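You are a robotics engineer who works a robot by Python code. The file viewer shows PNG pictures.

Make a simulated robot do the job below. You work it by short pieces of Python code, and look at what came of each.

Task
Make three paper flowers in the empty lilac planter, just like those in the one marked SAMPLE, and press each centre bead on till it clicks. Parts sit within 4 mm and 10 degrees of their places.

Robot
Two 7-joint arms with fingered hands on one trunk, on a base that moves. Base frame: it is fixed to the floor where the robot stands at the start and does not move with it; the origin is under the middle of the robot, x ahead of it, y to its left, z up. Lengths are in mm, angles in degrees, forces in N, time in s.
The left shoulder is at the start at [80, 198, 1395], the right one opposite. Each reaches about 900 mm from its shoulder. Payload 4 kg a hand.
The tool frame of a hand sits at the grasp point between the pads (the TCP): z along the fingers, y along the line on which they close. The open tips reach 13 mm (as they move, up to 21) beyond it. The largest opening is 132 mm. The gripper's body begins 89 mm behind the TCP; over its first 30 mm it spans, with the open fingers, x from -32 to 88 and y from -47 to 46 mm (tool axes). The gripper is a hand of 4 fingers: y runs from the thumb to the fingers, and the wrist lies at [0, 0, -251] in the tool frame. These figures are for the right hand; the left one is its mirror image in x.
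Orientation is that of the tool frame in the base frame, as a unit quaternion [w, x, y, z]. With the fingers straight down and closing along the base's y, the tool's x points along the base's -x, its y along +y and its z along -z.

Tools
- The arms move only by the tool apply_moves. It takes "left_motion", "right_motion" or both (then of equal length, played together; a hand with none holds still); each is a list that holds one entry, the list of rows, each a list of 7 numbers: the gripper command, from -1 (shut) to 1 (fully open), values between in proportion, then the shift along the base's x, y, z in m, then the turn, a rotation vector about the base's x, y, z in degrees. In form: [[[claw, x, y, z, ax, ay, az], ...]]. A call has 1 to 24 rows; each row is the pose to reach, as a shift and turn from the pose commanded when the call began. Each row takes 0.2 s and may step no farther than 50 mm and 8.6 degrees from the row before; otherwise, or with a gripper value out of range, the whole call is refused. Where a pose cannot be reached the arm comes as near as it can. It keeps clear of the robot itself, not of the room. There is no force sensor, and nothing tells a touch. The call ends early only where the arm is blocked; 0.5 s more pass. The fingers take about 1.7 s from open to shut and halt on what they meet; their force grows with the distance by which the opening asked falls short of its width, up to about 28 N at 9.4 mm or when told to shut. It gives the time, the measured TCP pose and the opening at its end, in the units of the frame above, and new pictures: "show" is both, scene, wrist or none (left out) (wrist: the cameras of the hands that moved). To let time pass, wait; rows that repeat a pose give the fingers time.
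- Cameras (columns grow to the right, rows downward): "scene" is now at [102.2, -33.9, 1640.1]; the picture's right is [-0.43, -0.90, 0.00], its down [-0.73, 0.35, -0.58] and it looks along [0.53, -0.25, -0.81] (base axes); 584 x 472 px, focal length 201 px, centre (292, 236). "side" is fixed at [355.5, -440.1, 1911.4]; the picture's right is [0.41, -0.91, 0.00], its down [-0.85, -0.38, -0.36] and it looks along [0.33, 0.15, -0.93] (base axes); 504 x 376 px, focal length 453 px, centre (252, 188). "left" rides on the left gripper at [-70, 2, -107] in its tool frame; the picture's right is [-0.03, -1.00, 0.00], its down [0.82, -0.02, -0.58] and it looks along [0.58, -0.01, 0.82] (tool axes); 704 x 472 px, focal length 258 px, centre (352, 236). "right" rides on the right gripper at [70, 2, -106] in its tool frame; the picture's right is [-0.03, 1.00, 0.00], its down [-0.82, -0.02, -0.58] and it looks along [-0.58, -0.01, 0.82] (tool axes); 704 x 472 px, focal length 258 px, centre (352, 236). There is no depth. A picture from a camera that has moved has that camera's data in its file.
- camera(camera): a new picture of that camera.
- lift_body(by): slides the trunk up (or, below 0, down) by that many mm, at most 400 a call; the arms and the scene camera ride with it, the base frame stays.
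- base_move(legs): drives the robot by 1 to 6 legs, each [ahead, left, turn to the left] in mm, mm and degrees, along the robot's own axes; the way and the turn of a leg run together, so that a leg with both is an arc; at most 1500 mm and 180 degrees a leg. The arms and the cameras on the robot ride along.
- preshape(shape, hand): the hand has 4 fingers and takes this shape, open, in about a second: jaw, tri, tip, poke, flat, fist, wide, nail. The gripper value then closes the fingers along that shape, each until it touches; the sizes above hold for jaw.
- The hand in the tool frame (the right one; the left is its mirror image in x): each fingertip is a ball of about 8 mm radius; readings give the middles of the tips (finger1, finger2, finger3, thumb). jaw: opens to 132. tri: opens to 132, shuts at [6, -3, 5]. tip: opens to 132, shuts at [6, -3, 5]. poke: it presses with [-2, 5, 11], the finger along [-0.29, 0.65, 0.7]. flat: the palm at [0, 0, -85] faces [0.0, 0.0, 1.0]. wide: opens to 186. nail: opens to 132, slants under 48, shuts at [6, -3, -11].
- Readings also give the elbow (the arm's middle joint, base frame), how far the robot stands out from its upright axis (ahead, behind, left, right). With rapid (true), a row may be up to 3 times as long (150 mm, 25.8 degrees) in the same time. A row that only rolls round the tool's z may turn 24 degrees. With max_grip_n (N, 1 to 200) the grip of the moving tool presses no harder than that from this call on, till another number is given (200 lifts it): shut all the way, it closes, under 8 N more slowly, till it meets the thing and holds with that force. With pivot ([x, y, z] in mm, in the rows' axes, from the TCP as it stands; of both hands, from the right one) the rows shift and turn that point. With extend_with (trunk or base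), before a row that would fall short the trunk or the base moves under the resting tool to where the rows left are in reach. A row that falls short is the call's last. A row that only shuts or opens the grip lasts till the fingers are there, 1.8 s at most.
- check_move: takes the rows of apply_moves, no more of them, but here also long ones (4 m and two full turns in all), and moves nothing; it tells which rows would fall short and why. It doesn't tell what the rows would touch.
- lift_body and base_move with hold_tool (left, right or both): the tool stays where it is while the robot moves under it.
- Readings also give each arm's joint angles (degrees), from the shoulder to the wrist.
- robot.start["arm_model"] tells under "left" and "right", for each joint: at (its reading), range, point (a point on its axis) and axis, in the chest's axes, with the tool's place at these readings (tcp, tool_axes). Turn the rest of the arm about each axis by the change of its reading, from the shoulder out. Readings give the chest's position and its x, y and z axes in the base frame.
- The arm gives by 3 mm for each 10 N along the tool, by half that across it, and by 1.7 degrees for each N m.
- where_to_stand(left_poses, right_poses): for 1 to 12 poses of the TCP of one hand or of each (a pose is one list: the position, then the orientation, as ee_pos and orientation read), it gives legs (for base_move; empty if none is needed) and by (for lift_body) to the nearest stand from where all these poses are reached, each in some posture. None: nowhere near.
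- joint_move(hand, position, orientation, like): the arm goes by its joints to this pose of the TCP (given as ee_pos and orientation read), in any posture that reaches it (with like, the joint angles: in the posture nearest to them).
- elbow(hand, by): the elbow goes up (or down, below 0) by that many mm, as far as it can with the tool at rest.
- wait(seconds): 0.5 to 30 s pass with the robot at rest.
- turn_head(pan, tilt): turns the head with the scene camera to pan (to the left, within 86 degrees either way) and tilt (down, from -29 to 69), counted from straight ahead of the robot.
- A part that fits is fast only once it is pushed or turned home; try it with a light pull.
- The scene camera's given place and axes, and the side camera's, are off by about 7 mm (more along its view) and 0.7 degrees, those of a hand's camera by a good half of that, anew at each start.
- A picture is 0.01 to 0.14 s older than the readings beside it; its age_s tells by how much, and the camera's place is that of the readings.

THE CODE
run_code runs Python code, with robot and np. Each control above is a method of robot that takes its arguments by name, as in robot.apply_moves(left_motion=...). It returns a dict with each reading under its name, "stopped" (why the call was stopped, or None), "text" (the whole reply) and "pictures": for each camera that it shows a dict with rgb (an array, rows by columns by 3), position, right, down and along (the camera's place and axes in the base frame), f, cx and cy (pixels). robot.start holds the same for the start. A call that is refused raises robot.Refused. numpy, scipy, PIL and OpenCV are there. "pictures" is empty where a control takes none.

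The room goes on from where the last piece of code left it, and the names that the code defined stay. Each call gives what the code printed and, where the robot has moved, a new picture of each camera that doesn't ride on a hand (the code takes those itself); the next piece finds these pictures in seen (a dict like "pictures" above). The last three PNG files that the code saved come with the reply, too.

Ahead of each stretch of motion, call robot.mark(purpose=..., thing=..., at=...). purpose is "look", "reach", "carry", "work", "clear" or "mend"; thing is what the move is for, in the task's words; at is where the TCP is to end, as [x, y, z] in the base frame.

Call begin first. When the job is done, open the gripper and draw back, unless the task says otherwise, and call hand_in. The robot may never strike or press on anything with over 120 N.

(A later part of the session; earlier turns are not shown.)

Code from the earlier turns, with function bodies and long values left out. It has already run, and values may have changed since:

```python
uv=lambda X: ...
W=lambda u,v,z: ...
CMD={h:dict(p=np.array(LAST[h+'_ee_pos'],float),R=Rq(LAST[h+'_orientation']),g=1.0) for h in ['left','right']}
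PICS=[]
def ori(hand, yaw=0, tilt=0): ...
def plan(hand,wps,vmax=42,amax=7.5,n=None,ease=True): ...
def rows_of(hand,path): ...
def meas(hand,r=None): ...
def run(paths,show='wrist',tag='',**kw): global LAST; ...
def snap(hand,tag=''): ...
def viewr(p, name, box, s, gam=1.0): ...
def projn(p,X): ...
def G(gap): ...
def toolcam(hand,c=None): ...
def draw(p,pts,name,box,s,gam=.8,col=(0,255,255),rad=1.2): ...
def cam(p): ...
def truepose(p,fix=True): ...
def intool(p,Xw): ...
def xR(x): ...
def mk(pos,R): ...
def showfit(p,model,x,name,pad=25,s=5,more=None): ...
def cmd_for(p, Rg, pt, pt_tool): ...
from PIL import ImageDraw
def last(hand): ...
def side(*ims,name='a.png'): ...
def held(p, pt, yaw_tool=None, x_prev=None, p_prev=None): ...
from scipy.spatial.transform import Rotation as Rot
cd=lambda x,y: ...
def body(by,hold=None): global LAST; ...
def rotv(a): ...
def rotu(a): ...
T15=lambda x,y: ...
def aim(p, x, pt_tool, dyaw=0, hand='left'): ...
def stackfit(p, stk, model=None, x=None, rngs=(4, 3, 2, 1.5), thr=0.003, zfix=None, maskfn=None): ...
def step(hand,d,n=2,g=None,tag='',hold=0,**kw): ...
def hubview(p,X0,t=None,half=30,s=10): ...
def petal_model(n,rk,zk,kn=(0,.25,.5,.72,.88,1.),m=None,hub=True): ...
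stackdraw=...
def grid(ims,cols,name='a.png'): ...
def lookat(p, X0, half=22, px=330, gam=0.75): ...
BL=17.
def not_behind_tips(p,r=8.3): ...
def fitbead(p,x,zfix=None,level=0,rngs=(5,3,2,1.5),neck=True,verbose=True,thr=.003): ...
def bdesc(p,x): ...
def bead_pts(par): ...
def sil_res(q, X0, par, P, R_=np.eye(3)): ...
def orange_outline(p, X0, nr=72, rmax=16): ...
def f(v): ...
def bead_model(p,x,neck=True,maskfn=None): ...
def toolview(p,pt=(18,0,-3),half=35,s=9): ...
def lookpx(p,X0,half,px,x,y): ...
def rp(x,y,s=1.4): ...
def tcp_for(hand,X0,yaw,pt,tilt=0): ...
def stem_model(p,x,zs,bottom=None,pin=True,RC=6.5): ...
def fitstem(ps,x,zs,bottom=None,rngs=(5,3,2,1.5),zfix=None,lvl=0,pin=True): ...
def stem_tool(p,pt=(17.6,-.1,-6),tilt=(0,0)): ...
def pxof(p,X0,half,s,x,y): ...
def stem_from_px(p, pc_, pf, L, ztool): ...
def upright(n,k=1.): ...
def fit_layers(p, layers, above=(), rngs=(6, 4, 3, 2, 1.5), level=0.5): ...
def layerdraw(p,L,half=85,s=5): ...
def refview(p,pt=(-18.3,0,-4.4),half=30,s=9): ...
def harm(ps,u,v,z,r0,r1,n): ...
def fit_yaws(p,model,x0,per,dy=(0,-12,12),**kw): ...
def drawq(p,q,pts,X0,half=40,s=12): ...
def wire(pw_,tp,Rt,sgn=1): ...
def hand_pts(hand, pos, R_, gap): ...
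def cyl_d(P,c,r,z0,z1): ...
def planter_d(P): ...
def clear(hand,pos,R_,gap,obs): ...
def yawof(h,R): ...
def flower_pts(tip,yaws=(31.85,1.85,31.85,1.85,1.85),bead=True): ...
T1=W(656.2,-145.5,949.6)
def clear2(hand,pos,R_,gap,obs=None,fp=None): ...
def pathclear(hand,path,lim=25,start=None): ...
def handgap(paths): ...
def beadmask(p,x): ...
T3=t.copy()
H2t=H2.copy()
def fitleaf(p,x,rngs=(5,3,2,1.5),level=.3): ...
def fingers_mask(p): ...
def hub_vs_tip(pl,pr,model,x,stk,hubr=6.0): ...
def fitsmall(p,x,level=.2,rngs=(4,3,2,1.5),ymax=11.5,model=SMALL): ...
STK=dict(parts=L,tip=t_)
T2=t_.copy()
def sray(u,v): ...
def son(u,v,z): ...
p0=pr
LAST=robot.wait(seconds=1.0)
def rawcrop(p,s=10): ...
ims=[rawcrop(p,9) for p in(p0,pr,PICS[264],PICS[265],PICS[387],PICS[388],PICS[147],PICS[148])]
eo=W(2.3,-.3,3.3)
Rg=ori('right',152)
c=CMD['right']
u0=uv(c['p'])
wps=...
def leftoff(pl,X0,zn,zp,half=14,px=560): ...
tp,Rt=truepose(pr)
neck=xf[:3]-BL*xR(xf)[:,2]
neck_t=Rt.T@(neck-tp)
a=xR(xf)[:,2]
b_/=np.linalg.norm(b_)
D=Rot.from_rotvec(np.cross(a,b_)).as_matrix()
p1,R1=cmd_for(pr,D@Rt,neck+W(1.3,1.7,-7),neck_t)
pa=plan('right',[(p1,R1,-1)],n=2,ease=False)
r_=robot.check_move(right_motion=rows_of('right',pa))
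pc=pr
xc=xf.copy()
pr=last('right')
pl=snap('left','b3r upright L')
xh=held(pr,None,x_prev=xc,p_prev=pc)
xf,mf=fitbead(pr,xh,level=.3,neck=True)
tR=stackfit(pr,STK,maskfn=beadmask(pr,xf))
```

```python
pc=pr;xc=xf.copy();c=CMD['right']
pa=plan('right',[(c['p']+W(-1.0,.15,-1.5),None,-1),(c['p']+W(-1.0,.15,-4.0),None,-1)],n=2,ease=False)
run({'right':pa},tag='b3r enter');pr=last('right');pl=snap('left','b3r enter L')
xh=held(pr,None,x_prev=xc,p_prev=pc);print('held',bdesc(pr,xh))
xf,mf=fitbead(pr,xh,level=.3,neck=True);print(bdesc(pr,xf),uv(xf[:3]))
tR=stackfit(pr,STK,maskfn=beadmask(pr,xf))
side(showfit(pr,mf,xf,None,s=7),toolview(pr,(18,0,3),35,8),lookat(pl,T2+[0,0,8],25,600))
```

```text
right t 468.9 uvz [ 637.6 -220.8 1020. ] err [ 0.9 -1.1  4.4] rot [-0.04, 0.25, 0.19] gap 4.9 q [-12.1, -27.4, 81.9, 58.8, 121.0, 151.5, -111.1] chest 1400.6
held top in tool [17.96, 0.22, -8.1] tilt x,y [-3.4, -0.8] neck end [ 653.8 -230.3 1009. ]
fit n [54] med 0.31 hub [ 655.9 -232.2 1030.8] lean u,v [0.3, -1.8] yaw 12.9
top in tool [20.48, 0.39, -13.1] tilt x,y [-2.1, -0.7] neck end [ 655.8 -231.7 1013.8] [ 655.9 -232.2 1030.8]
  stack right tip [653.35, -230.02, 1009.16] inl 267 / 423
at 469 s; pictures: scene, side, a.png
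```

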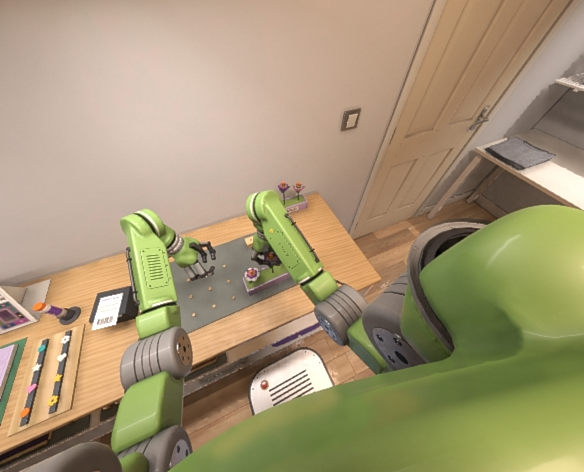

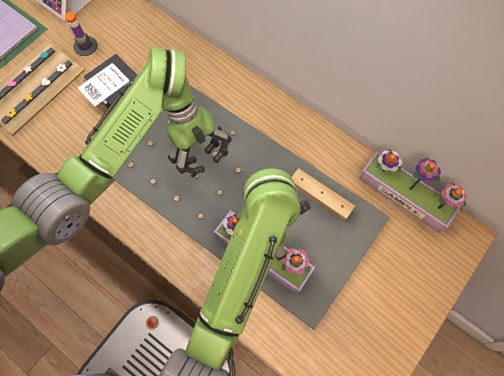

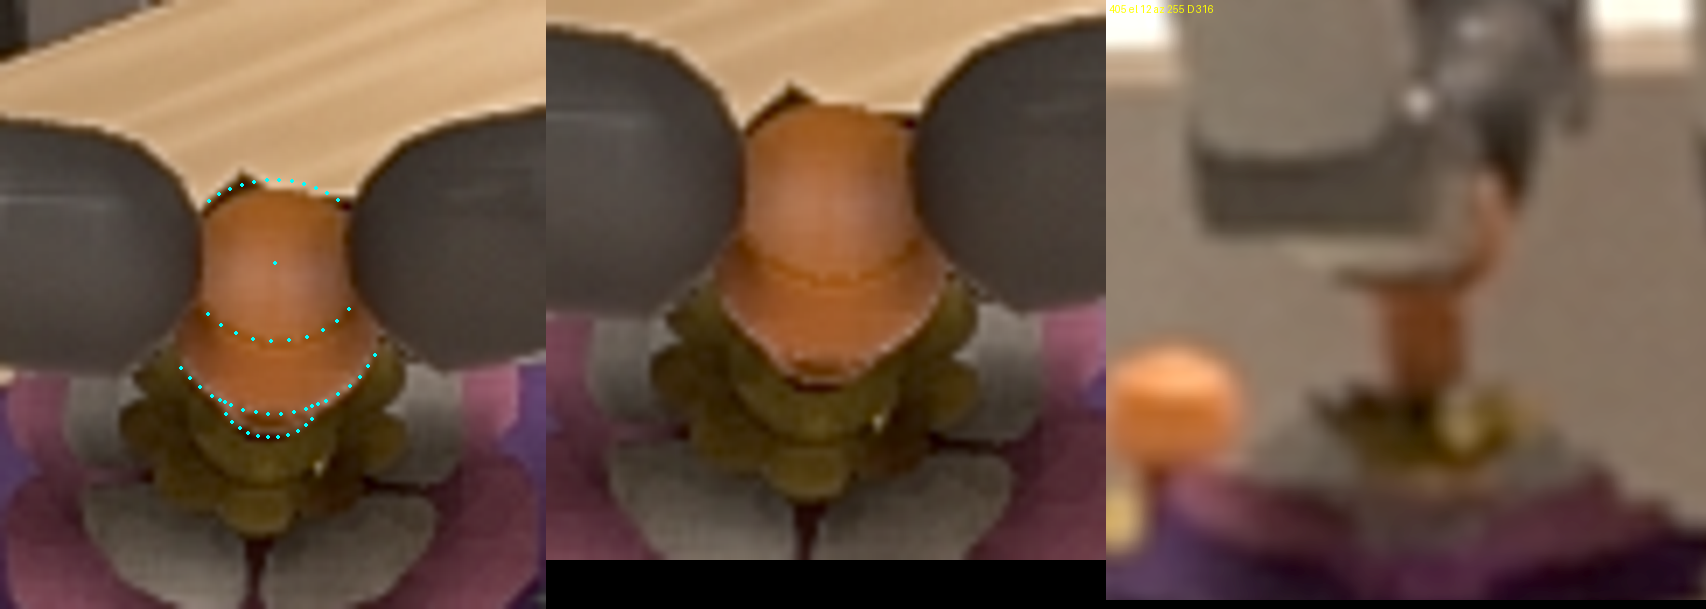

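```python
print(uv(T3),uv(T1));
for i in range(265,292):
    p=PICS[i]
    if p['hand']=='right': print(i,p['tag'],np.round(uv(p['tp']),1).tolist(),'cmd',np.round(uv(p['cp']),1).tolist(),'z-tip',round(p['tp'][2]-T3[2],1))
print('now z-tip',pr['tp'][2]-1009.3)
robot.mark(purpose='work',thing='centre bead',at=np.round(meas('right')[0]+[0,0,-4]).tolist())
pc=pr;xc=xh.copy()
step('right',W(0,0,-4.2),n=2,tag='b3r push');pr=last('right');pl=snap('left','b3r push L')
xh=held(pr,None,x_prev=xc,p_prev=pc);print('held',bdesc(pr,xh))
tR=stackfit(pr,STK,maskfn=beadmask(pr,xh))
grid([toolview(pr,(18,0,3),35,8),lookat(pl,T2+[0,0,8],25,560),toolview(PICS[271],(18,0,3),35,8),toolview(pc,(18,0,3),35,8)],2)
```

```text
[ 661.7 -306.7  979.6] [ 656.2 -145.5  949.6]
265 b2 over [646.9, -292.1, 998.6] cmd [646.7, -290.5, 994.2] z-tip 19.0
267 b2 upright [647.0, -290.3, 990.5] cmd [645.9, -289.3, 989.2] z-tip 10.9
269 b2 enter [645.7, -291.6, 987.9] cmd [644.9, -289.8, 986.2] z-tip 8.3
271 b2 push [644.0, -290.5, 985.1] cmd [644.5, -290.0, 981.7] z-tip 5.5
273 b2 righted [647.0, -295.1, 986.0] cmd [645.9, -294.2, 981.4] z-tip 6.4
275 b2 let go [648.6, -293.1, 995.7] cmd [645.9, -293.5, 993.0] z-tip 16.1
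277 b2 over top [649.0, -295.8, 993.3] cmd [648.3, -295.0, 990.9] z-tip 13.7
279 b2 press [649.6, -294.6, 990.3] cmd [647.9, -294.3, 981.9] z-tip 10.7
281 b2 pressed [649.5, -294.2, 1014.5] cmd [647.9, -294.3, 1011.9] z-tip 34.9
283 f3 settle [649.5, -294.2, 1014.5] cmd [647.9, -294.3, 1011.9] z-tip 34.9
285 b2 regrip [647.2, -294.6, 984.5] cmd [644.8, -293.1, 981.8] z-tip 4.9
287 b2 pinch [647.1, -294.8, 984.9] cmd [644.8, -293.1, 981.8] z-tip 5.3
289 b2 pull [646.0, -294.6, 987.2] cmd [644.8, -293.1, 985.3] z-tip 7.6
291 f3 done [647.3, -294.5, 1020.7] cmd [645.6, -293.1, 1016.8] z-tip 41.1
now z-tip 10.700000000000045
right t 469.8 uvz [ 639.  -221.9 1015.7] err [ 2.2 -2.2  4.3] rot [0.07, 0.21, 0.29] gap 4.9 q [-12.2, -27.2, 80.9, 59.4, 121.5, 150.8, -110.6] chest 1400.7
held top in tool [17.96, 0.22, -8.1] tilt x,y [-3.4, -0.8] neck end [ 653.4 -229.6 1005.8]
  stack right tip [653.64, -229.52, 1009.38] inl 247 / 438
at 470 s; pictures: scene, side, a.png
```

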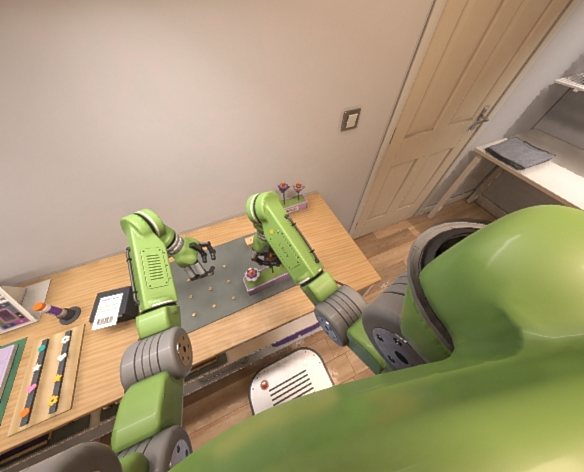

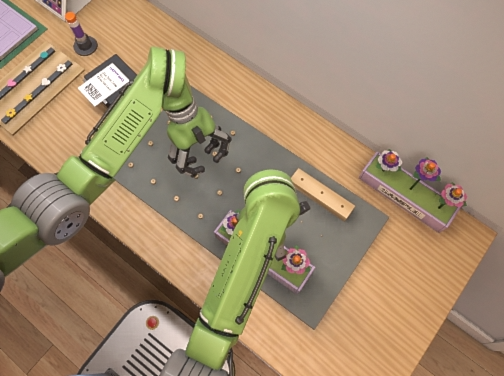

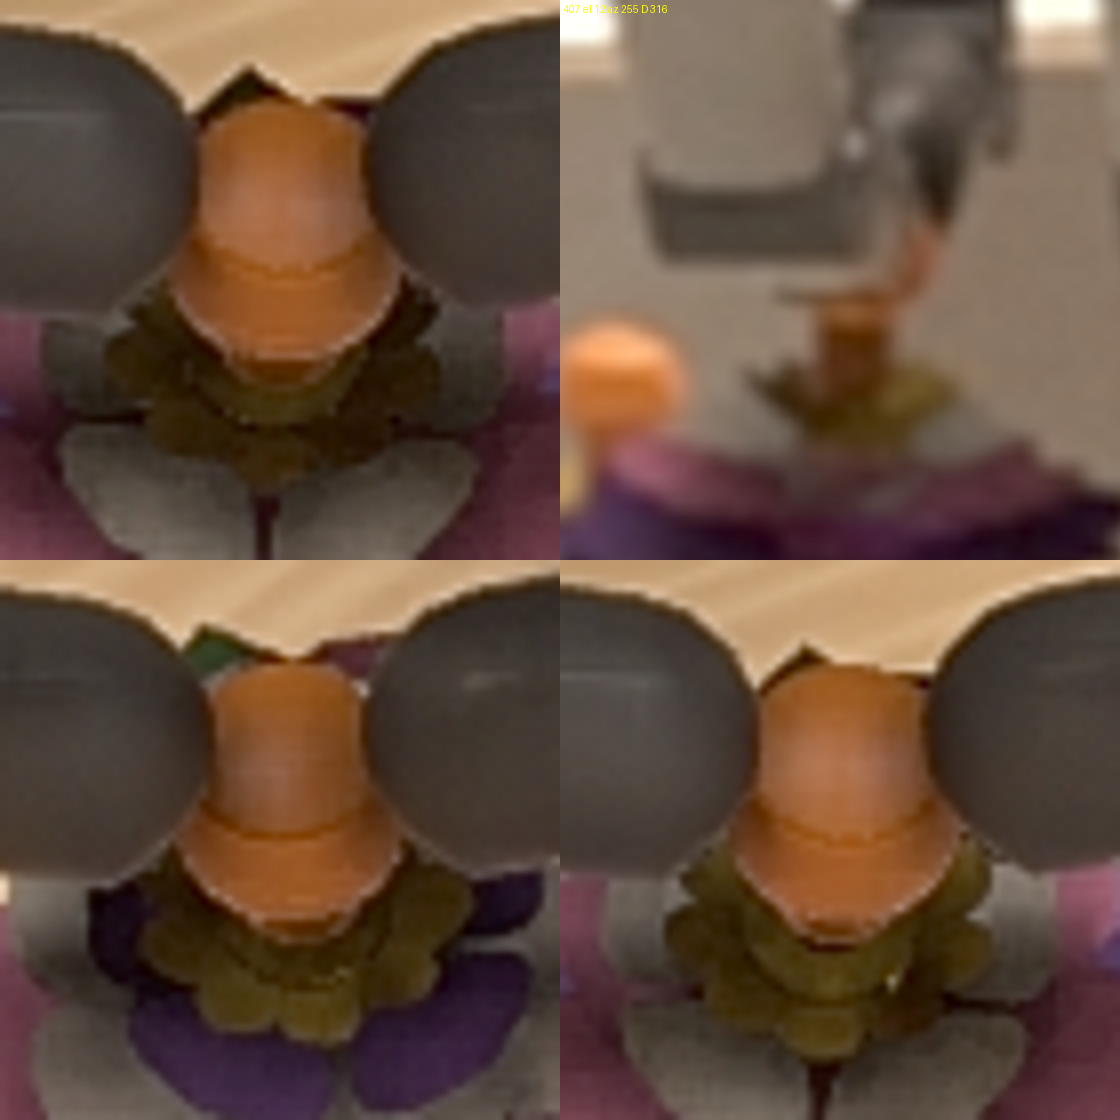

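```python
pc=pr;xc=xh.copy()
d=np.r_[(H2t-tR)[:2],-0.8];print(uv(d))
robot.mark(purpose='work',thing='tall flower',at=np.round(meas('right')[0]+d).tolist())
step('right',d,n=3,tag='b3r righted');pr=last('right');pl=snap('left','b3r righted L')
xh=held(pr,None,x_prev=xc,p_prev=pc);print('held',bdesc(pr,xh))
STKm=dict(STK);sh=np.r_[d[:2],0]+tR-STK['tip'];STKm['parts']=[(m,np.r_[x_[:3]+sh*(x_[2]-850)/(1009-850),x_[3:]]) for m,x_ in STK['parts']];STKm['tip']=STK['tip']+sh
tR=stackfit(pr,STKm,maskfn=beadmask(pr,xh))
line=np.array([H2t+[0,0,z] for z in range(0,135,8)])
c_=np.array([704,472])-projn(cam(pr),H2t+[0,0,70])
im=draw(pr,projn(cam(pr),line),None,(int(c_[0])-80,int(c_[1])-90,int(c_[0])+80,int(c_[1])+70),5,.7)
side(im,lookat(pl,H2t+[0,0,70],90,800))
```

```text
[ 4.9  3.7 -0.8]
right t 470.9 uvz [ 644.  -217.2 1013.5] err [ 2.3 -1.2  2.9] rot [0.03, 0.1, 0.18] gap 5.0 q [-12.6, -25.2, 79.7, 58.4, 121.8, 150.5, -109.8] chest 1400.7
held top in tool [17.96, 0.22, -8.1] tilt x,y [-3.4, -0.8] neck end [ 659.3 -225.  1004.5]
  stack right tip [659.27, -225.0, 1009.13] inl 209 / 438
at 471 s; pictures: scene, side, a.png
```

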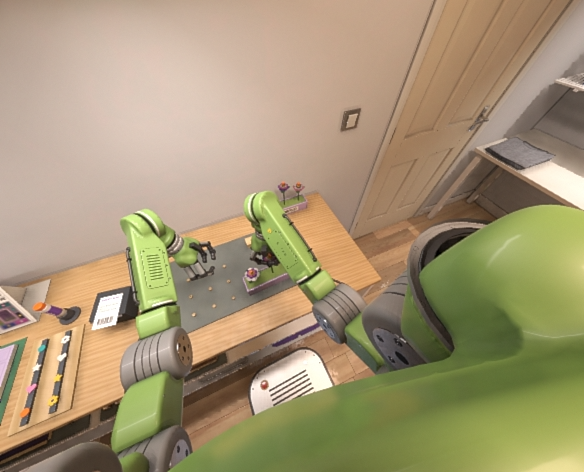

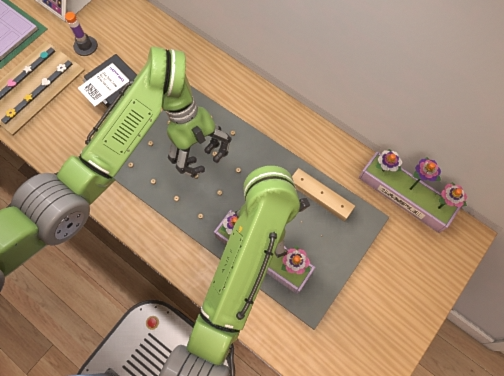

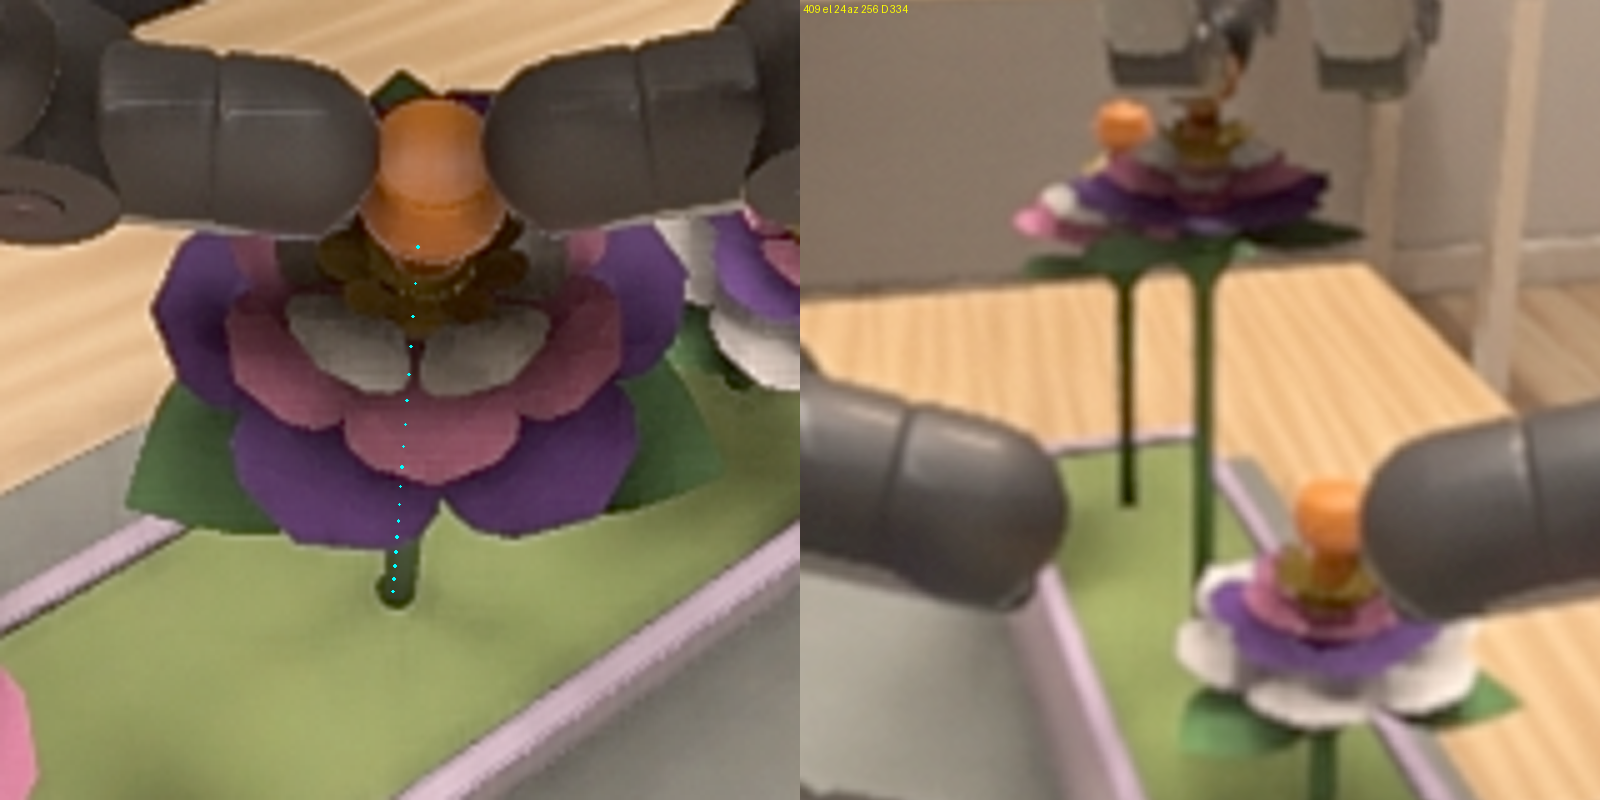

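```python
c=CMD['right'];tp,Rt=truepose(pr);top=np.r_[tR[:2],1009.2+12.5]
Rl=ori('right',152)
p1,R1=cmd_for(pr,Rl,top,(18.3,0,1.5));print(uv(p1-c['p']))
pa=[(c['p'],c['R'],G(22))]+plan('right',[(c['p']+[0,0,5],c['R'],G(22)),(p1,R1,G(22))],n=3,ease=False)
pa=[pa[0]]+[(a[0],a[1],G(22)) for a in pa[1:]]
r_=robot.check_move(right_motion=rows_of('right',pa));print(r_['text']);assert 'every row is in reach' in r_['text']
robot.mark(purpose='reach',thing='centre bead',at=np.round(p1).tolist())
run({'right':pa},tag='b3r let go');pr=last('right');pl=snap('left','b3r let go L')
xf,mf=fitbead(pr,mk(top,np.eye(3)),level=3,neck=False);print(bdesc(pr,xf),uv(xf[:3]))
tR=stackfit(pr,STKm,maskfn=beadmask(pr,xf))
side(showfit(pr,mf,xf,None,s=7),toolview(pr,(18,0,3),35,8),lookat(pl,np.r_[H2t[:2],1015],25,600))
```

```text
[ 0.1 -0.1  8.9]
every row is in reach
right fingertips at the last pose, as now bent (base frame): [[583.0, -377.0, 1034.0], [560.0, -350.0, 1034.0], [569.0, -339.0, 1034.0], [600.0, -360.0, 1034.0]]
right t 473.2 uvz [ 642.6 -216.8 1023. ] err [ 0.9 -0.7  3.5] rot [0.04, -0.04, 0.31] gap 22.2 q [-15.0, -26.8, 82.1, 58.8, 117.8, 150.7, -108.8] chest 1400.7
fit n [71] med 0.23 hub [ 659.  -225.  1022.1] lean u,v [-0.1, 0.0] yaw 13.0
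top in tool [18.48, 0.57, 0.84] tilt x,y [-0.1, -0.2] neck end [ 659.  -225.  1005.1] [ 659.  -225.  1022.1]
  stack right tip [658.9, -224.88, 1009.05] inl 317 / 453
at 473 s; pictures: scene, side, a.png
```

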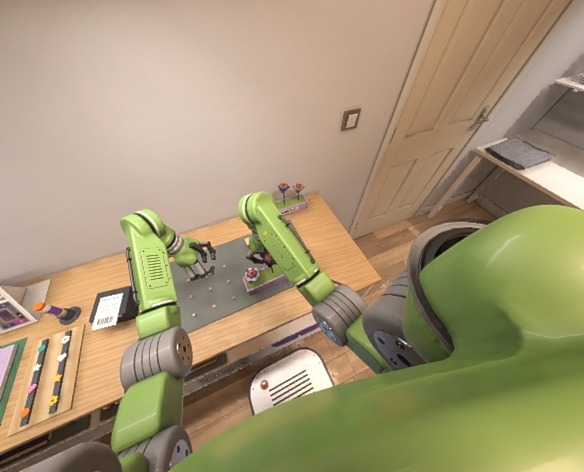

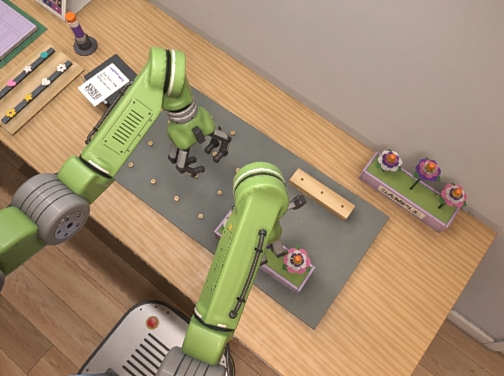

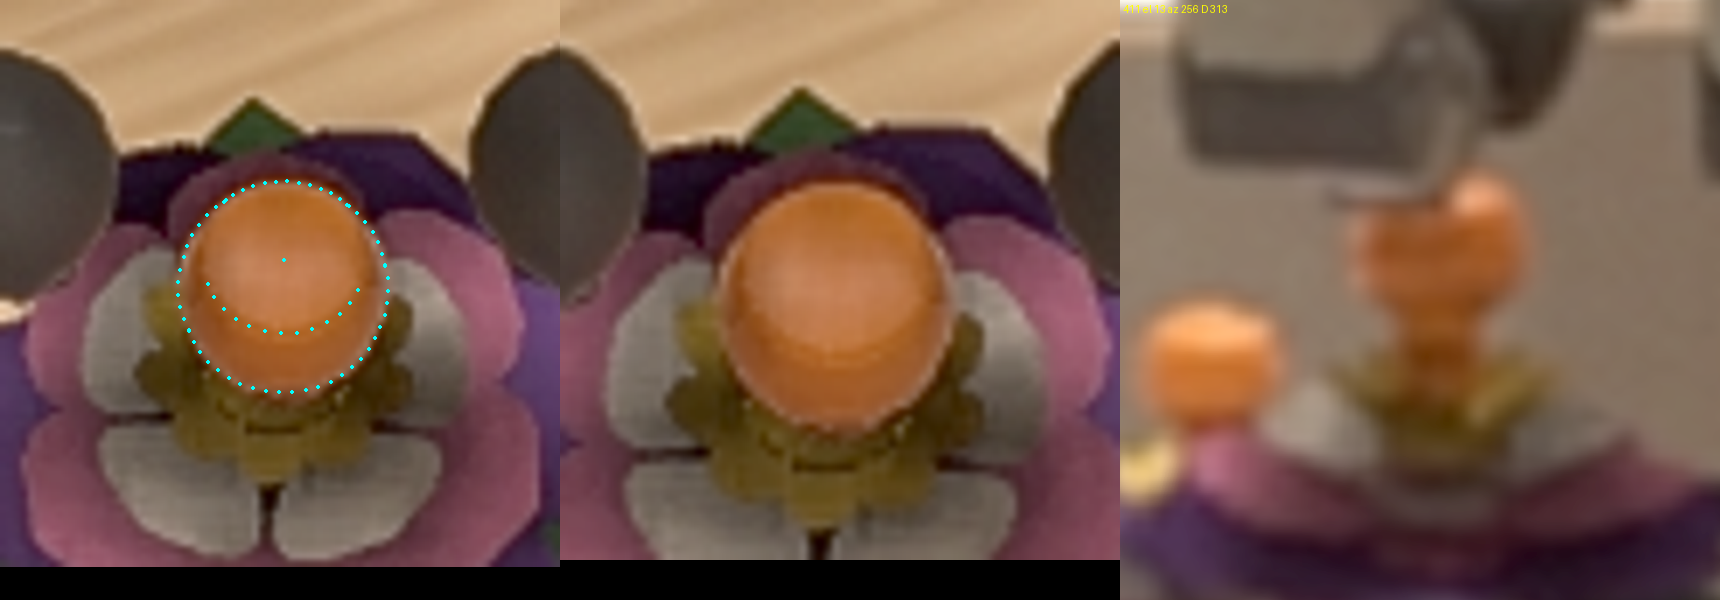

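```python
c=CMD['right'];pc=pr
run({'right':[(c['p'],c['R'],-1.0)]},tag='b3r over top',max_grip_n=200);pr=last('right');pl=snap('left','b3r over top L')
print(LAST['right_fingertips'])
tR=stackfit(pr,STKm,maskfn=beadmask(pr,xf));print(intool(pr,tR+[0,0,13]))
grid([toolview(pr,(18,0,3),35,8),lookat(pl,np.r_[H2t[:2],1015],25,560),toolview(PICS[277],(18,0,3),35,8),toolview(PICS[279],(18,0,3),35,8)],2)
```

```text
right t 474.7 uvz [ 642.6 -217.1 1022.7] err [ 0.9 -1.   3.2] rot [0.08, 0.06, 0.16] gap 0.0 q [-15.0, -26.8, 82.1, 58.7, 117.8, 150.7, -108.8] chest 1400.7
[[18.0, 5.7, -11.4], [-18.1, 6.1, -9.4], [-18.1, -5.8, -9.8], [19.4, -7.4, -11.6]]
  stack right tip [658.92, -224.71, 1009.02] inl 252 / 454 
[18.3  0.1  0.6]
at 475 s; pictures: scene, side, a.png
```

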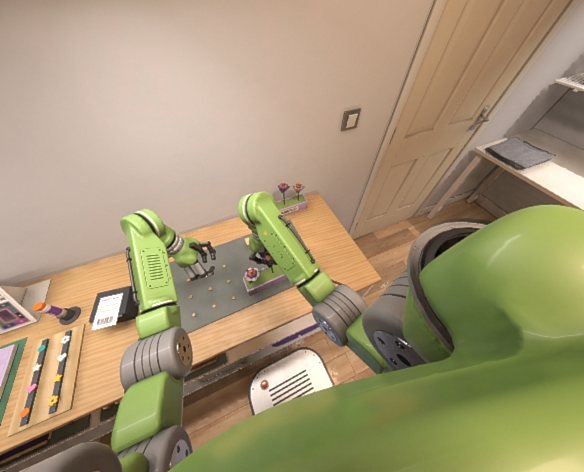

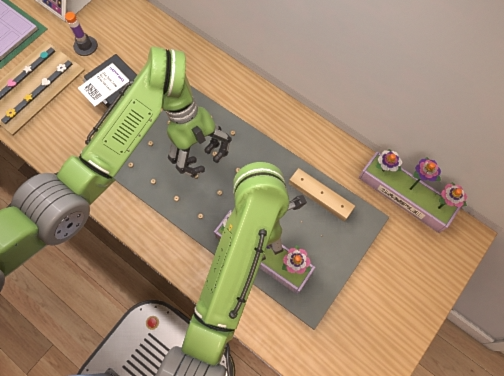

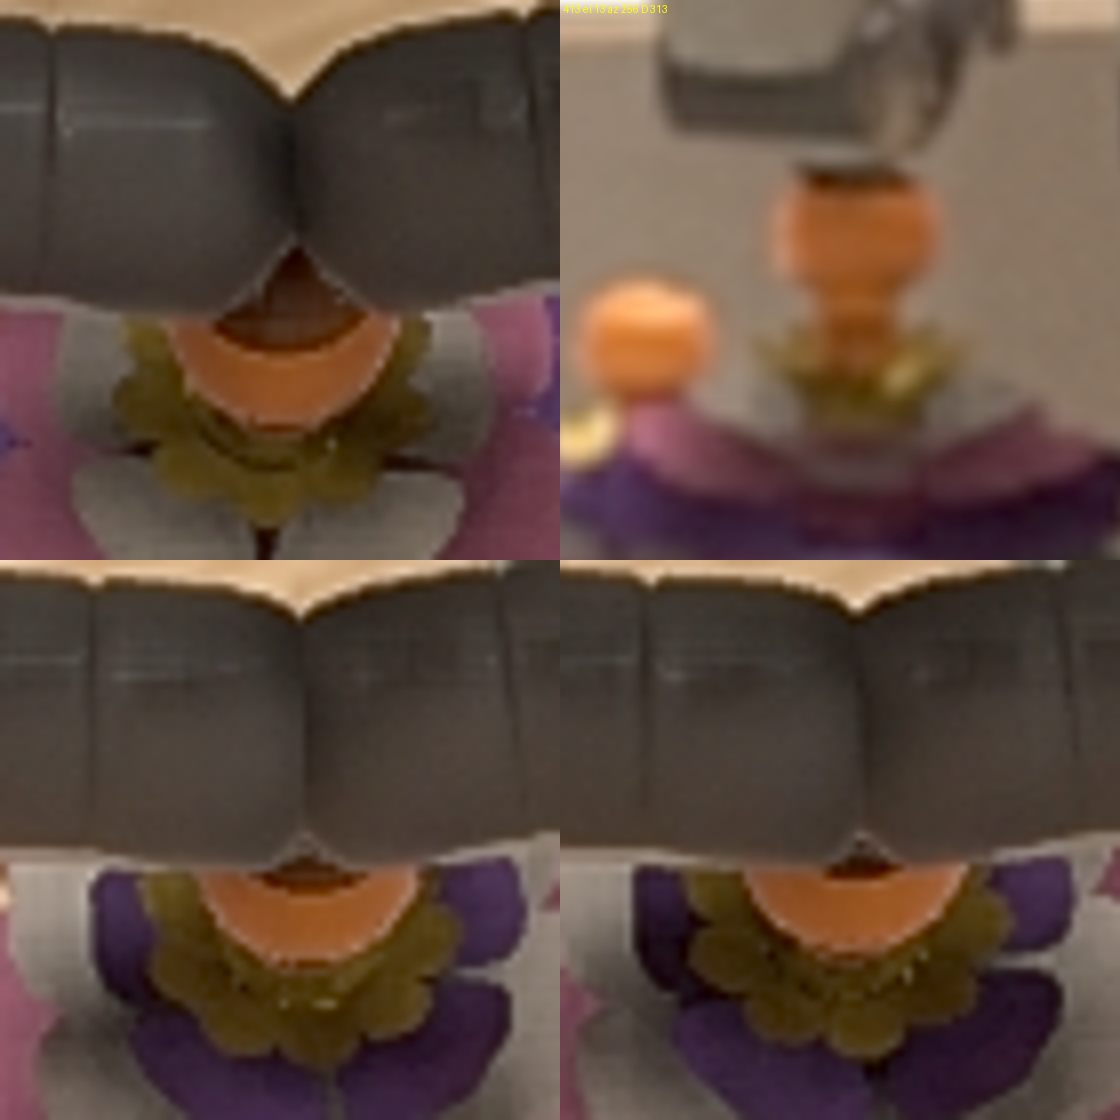

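```python
robot.mark(purpose='work',thing='centre bead',at=np.round(meas('right')[0]+[0,0,-4]).tolist())
step('right',W(0,0,-10),n=4,hold=1,tag='b3r press');pr=last('right');pl2=snap('left','b3r press L')
print(LAST['right_fingertips'])
tR=stackfit(pr,STKm,maskfn=beadmask(pr,xf));print(intool(pr,tR+[0,0,12.5]))
grid([toolview(pr,(18,0,3),35,8),lookat(pl2,np.r_[H2t[:2],1015],25,560),toolview(PICS[279],(18,0,3),35,8),lookat(pl,np.r_[H2t[:2],1015],25,560)],2)
```

```text
right t 475.9 uvz [ 644.1 -215.5 1017.2] err [2.4 0.6 7.7] rot [-0.27, -0.54, 0.16] gap 0.0 q [-15.0, -26.3, 80.1, 60.1, 118.8, 149.1, -107.5] chest 1400.8
[[18.3, 4.7, -13.6], [-18.4, 4.9, -10.9], [-18.0, -5.1, -10.8], [19.3, -4.9, -12.7]]
  stack right tip [659.59, -224.71, 1008.7] inl 264 / 451 
[18.3 -0.2 -2.4]
at 476 s; pictures: scene, side, a.png
```

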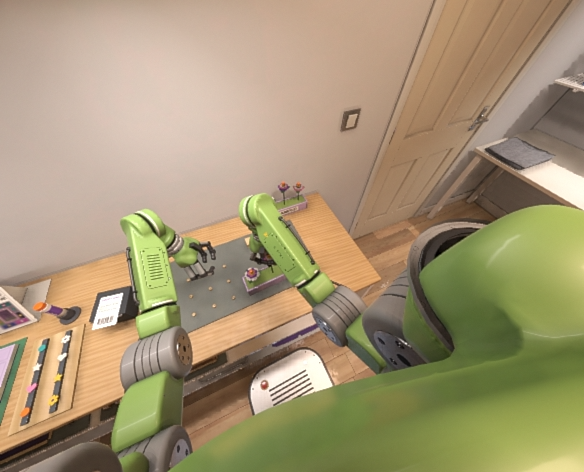

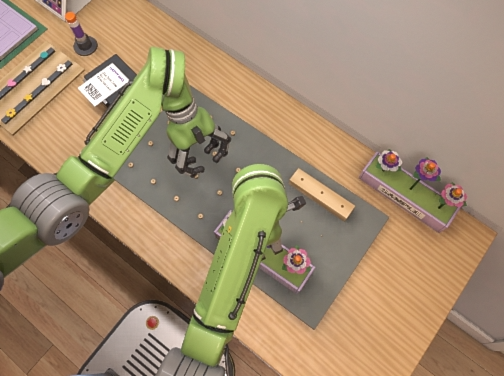

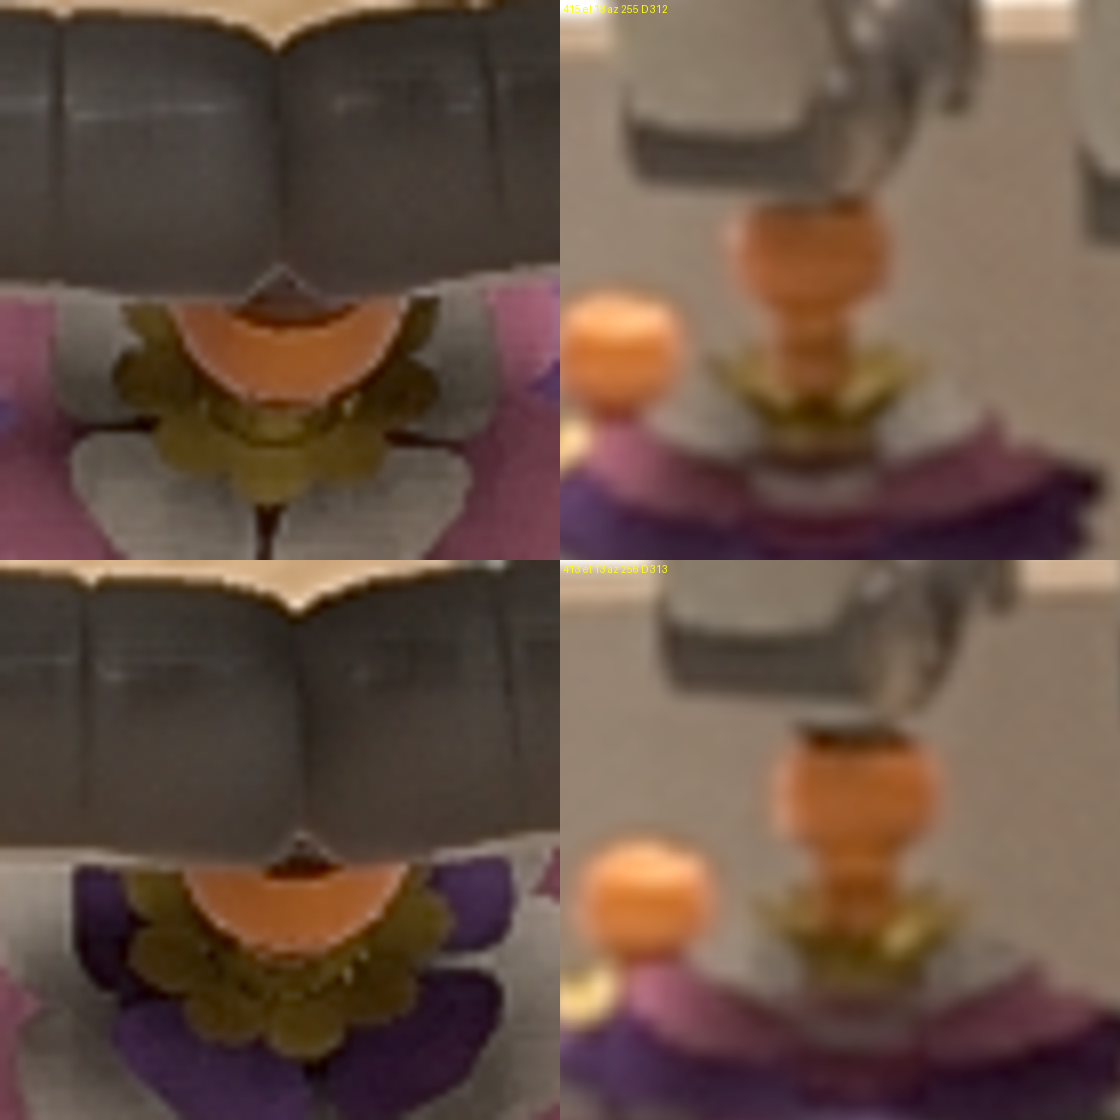

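```python
step('right',W(-.6,-.3,-1.7),n=1,hold=1,tag='b3r press2');pr=last('right');pl3=snap('left','b3r press2 L')
print(LAST['right_fingertips'])
tR=stackfit(pr,STKm,maskfn=beadmask(pr,xf));print(intool(pr,tR+[0,0,12.5]))
X3=np.r_[T3[:2],T3[2]+6]
grid([toolview(pr,(18,0,3),35,6),lookat(pl3,np.r_[H2t[:2],1015],25,420),lookat(pl2,np.r_[H2t[:2],1015],25,420),lookat(pl,np.r_[H2t[:2],1015],25,420)]+[lookat(PICS[i],X3,25,420) for i in(276,278,280,282) if PICS[i]['hand']=='left'],4)
```

```text
right t 476.6 uvz [ 644.2 -215.8 1016.9] err [3.  0.6 9.1] rot [-0.24, -0.8, 0.16] gap 0.0 q [-15.0, -26.4, 79.9, 60.5, 119.0, 148.8, -107.3] chest 1400.7
[[18.3, 4.7, -13.6], [-18.4, 4.9, -10.9], [-18.0, -5.1, -10.8], [18.4, -3.7, -12.9]]
  stack right tip [659.96, -226.21, 1009.96] inl 252 / 452 
[18.4 -0.1 -2.8]
at 477 s; pictures: scene, side, a.png
```

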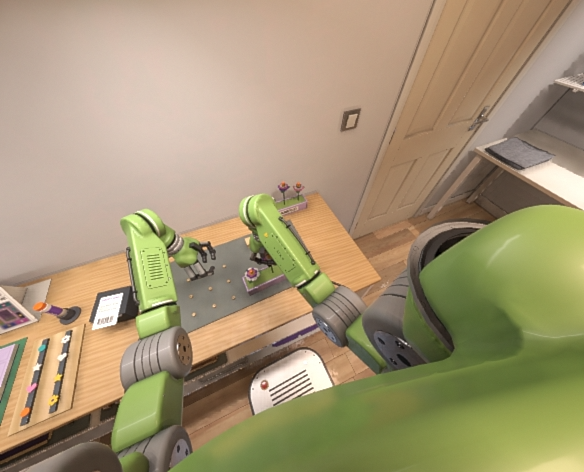

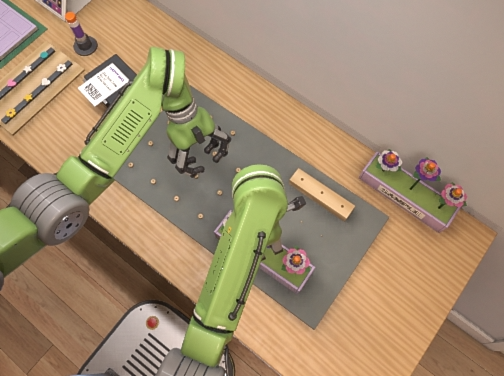

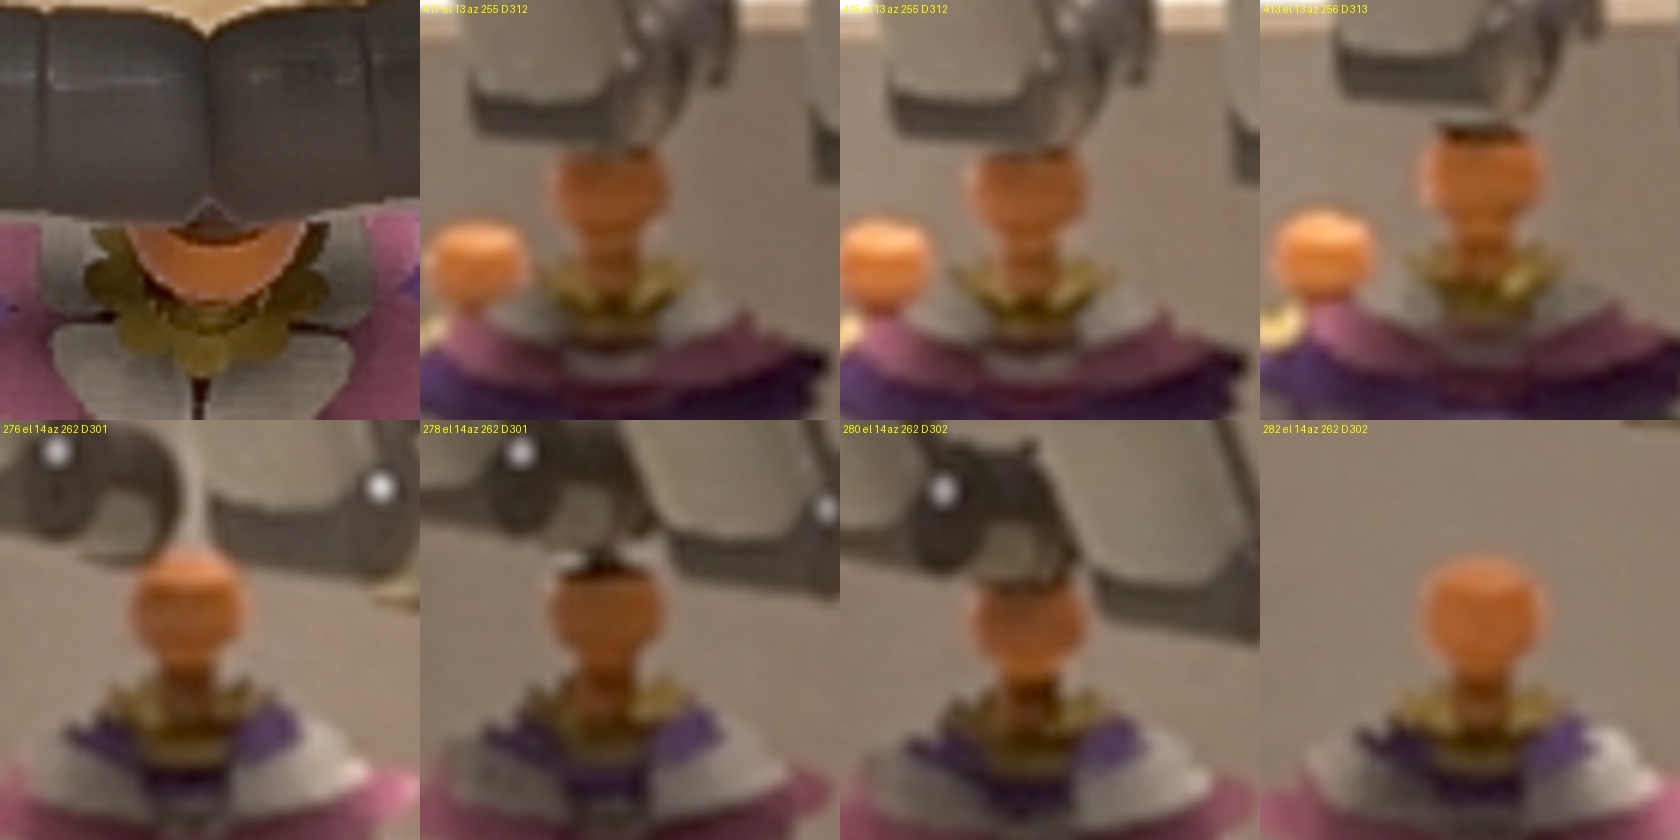

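```python
c=CMD['right'];robot.mark(purpose='reach',thing='centre bead',at=np.round(meas('right')[0]).tolist())
p1=c['p']+W(.6,.3,15)
pa=plan('right',[(p1,None,-1)],n=3,ease=False)+[(p1,c['R'],G(22))]
run({'right':pa},tag='b3r pressed');pr=last('right');pl=snap('left','b3r pressed L')
xf,mf=fitbead(pr,mk(np.r_[tR[:2],1021.8],np.eye(3)),level=3,neck=False);print(bdesc(pr,xf),uv(xf[:3]))
tR=stackfit(pr,STKm,maskfn=beadmask(pr,xf))
side(showfit(pr,mf,xf,None,s=7),stackdraw(pr,STKm,tR,half=70,s=4),lookat(pl,np.r_[H2t[:2],1015],25,600))
```

```text
right t 478.3 uvz [ 643.4 -217.9 1026. ] err [ 1.7 -1.8  3.2] rot [0.12, 0.17, 0.31] gap 21.2 q [-14.9, -27.0, 83.0, 58.2, 117.3, 151.3, -109.3] chest 1400.6
fit n [58] med 0.65 hub [ 655.7 -223.8 1010.1] lean u,v [-0.0, -0.0] yaw 13.0
top in tool [14.75, -1.2, 16.79] tilt x,y [-0.1, -0.1] neck end [ 655.7 -223.8  993.1] [ 655.7 -223.8 1010.1]
  stack right tip [659.6, -224.55, 1006.49] inl 106 / 481 
at 478 s; pictures: scene, side, a.png
```

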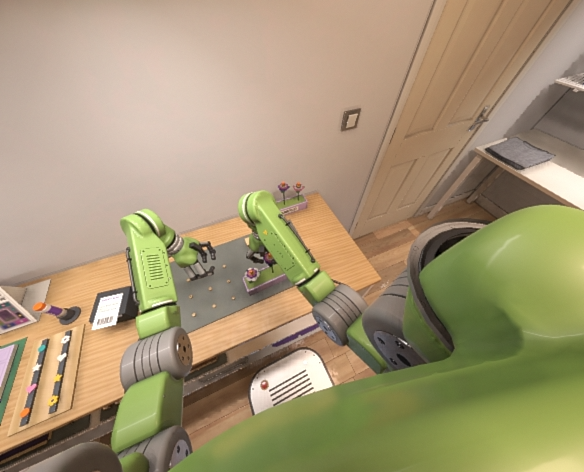

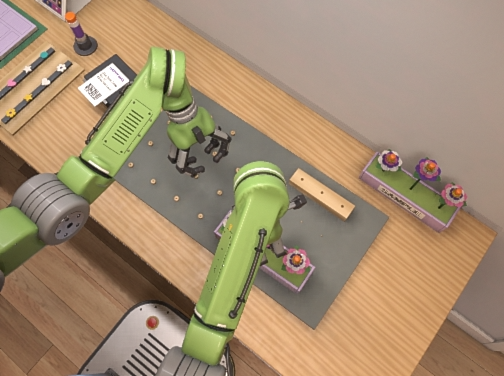

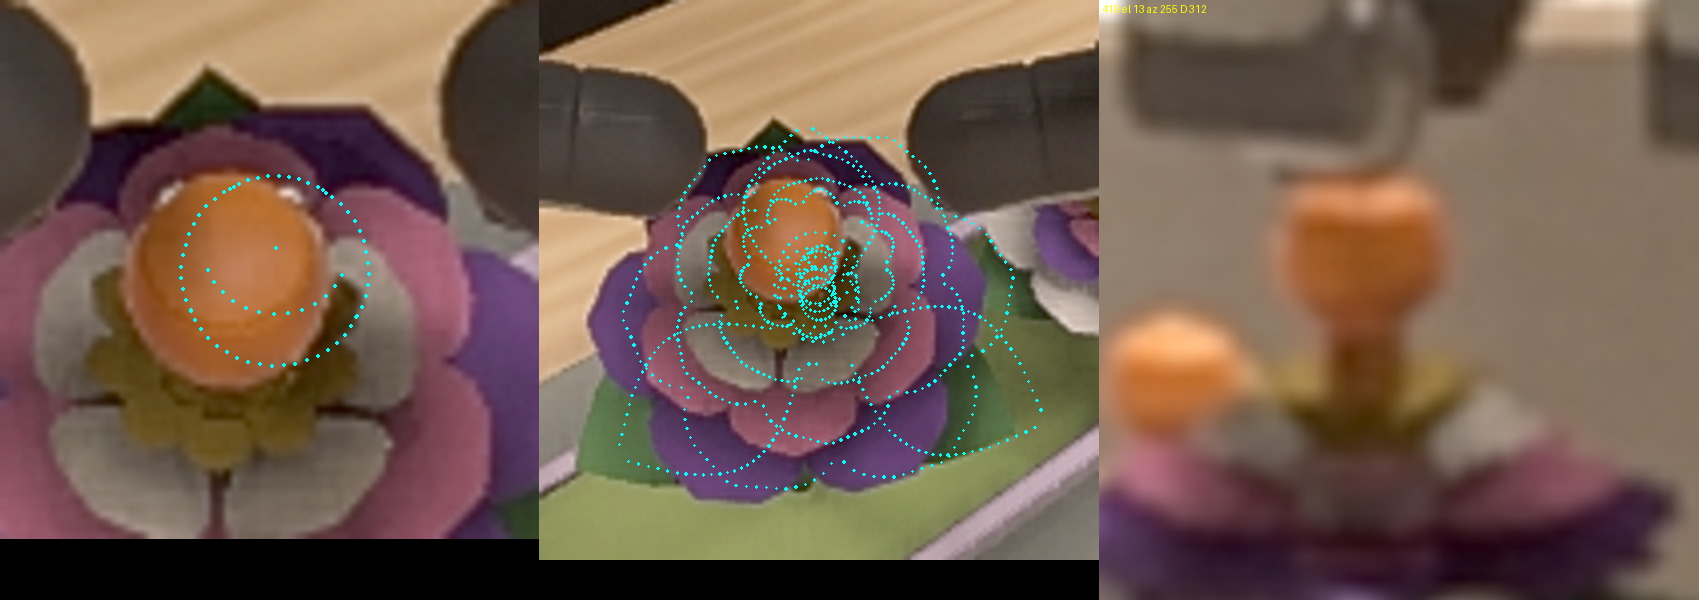

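```python
def leanstk(tip):
    # the stack as it stands when its tip is at 'tip' (pivot at the hole's foot)
    piv=np.r_[H2t[:2],850.];a=STK['tip']-piv;b_=tip-piv;D=Rot.from_rotvec(np.cross(a/np.linalg.norm(a),b_/np.linalg.norm(b_))).as_matrix()
    S=dict(STK);S['parts']=[(m,mk(tip+D@(x_[:3]-STK['tip']),D@xR(x_))) for m,x_ in STK['parts']];S['tip']=tip.copy();return S
t0=W(659.5,-229.5,1009.2)
xf,mf=fitbead(pr,mk(t0+[0,0,12.6],np.eye(3)),level=3,neck=False);print(bdesc(pr,xf),uv(xf[:3]))
for _ in range(2):
    STKm=leanstk(np.r_[t0[:2],1009.2]);t0=stackfit(pr,STKm,maskfn=beadmask(pr,xf))
tR=t0
side(showfit(pr,mf,xf,None,s=7),stackdraw(pr,STKm,tR,half=70,s=4),lookat(pl,H2t+[0,0,70],90,600))
```

```text
fit n [67] med 0.3 hub [ 659.8 -230.3 1023.4] lean u,v [-0.1, 0.0] yaw 13.0
top in tool [21.4, 2.61, 3.46] tilt x,y [-0.1, -0.1] neck end [ 659.8 -230.3 1006.4] [ 659.8 -230.3 1023.4]
  stack right tip [659.17, -229.88, 1009.14] inl 348 / 456 
  stack right tip [659.16, -229.91, 1009.15] inl 340 / 452
at 478 s; pictures: a.png
```

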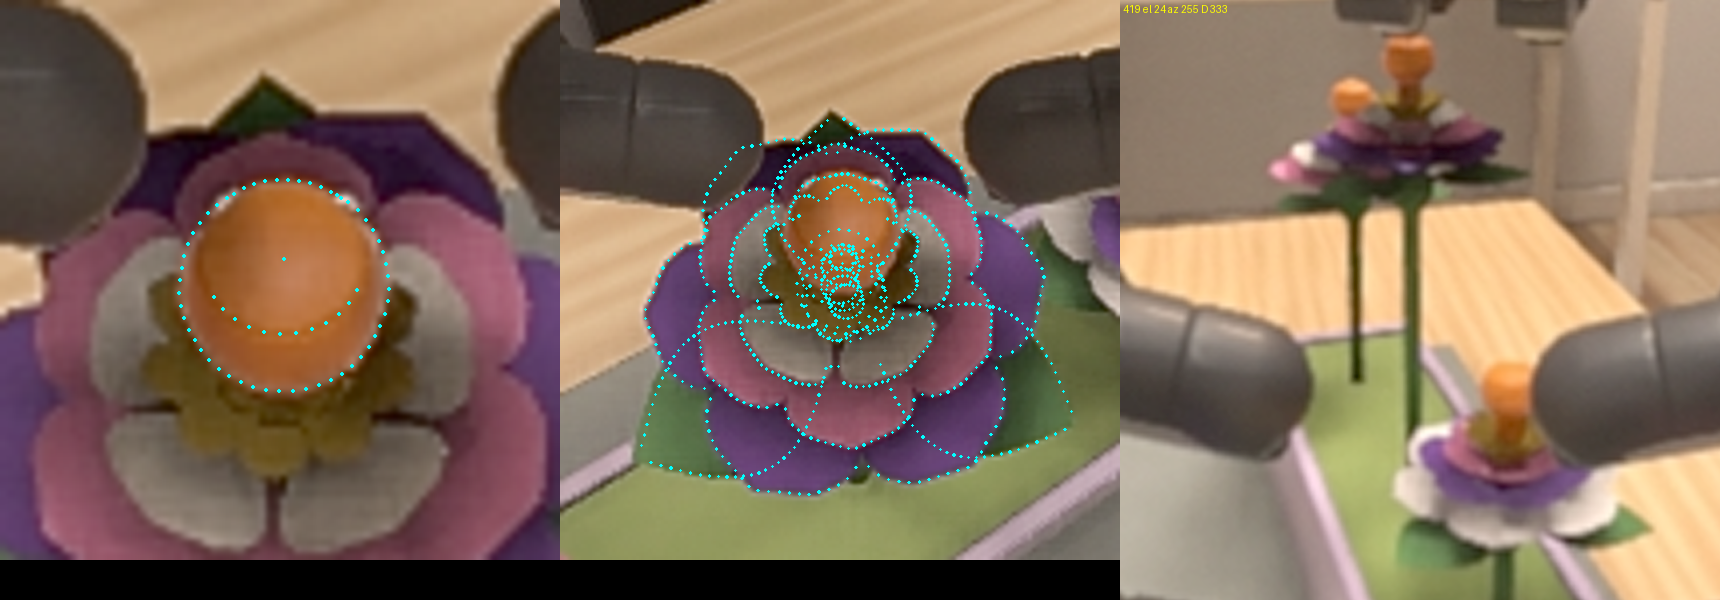

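```python
top=tR+(tR-np.r_[H2t[:2],850.])/159*12.8
p1,R1=aim(pr,np.r_[top,0,0,0],(18.4,0,-7.3),0,'right');c=CMD['right'];print(uv(p1-c['p']))
pa=plan('right',[(p1+[0,0,9],R1,G(22)),(p1,R1,G(22))],n=3,ease=False)
r_=robot.check_move(right_motion=rows_of('right',pa));assert 'every row is in reach' in r_['text']
run({'right':pa},tag='b3r regrip');pr=last('right');pl=snap('left','b3r regrip L')
xf,mf=fitbead(pr,mk(top,np.eye(3)),level=3,neck=False);print(bdesc(pr,xf),uv(xf[:3]))
tR=stackfit(pr,STKm,maskfn=beadmask(pr,xf));print(intool(pr,tR+[0,0,12.8]))
side(toolview(pr,(18,0,0),35,8),toolview(PICS[285],(18,0,0),35,8),lookat(pl,np.r_[H2t[:2],1015],25,560))
```

```text
[  0.8  -3.6 -12.2]
right t 479.2 uvz [ 644.1 -221.2 1014.1] err [ 1.5 -1.5  3.5] rot [0.01, 0.21, 0.31] gap 21.4 q [-14.4, -26.4, 79.9, 59.7, 119.1, 149.1, -108.1] chest 1400.5
fit n [75] med 0.23 hub [ 661.2 -230.7 1024.1] lean u,v [-0.1, 0.0] yaw 13.0
top in tool [19.19, -0.13, -10.11] tilt x,y [-0.1, -0.1] neck end [ 661.2 -230.7 1007.1] [ 661.2 -230.7 1024.1]
  stack right tip [660.17, -229.95, 1009.31] inl 281 / 444 
[17.9 -0.3 -8.1]
at 479 s; pictures: scene, side, a.png
```

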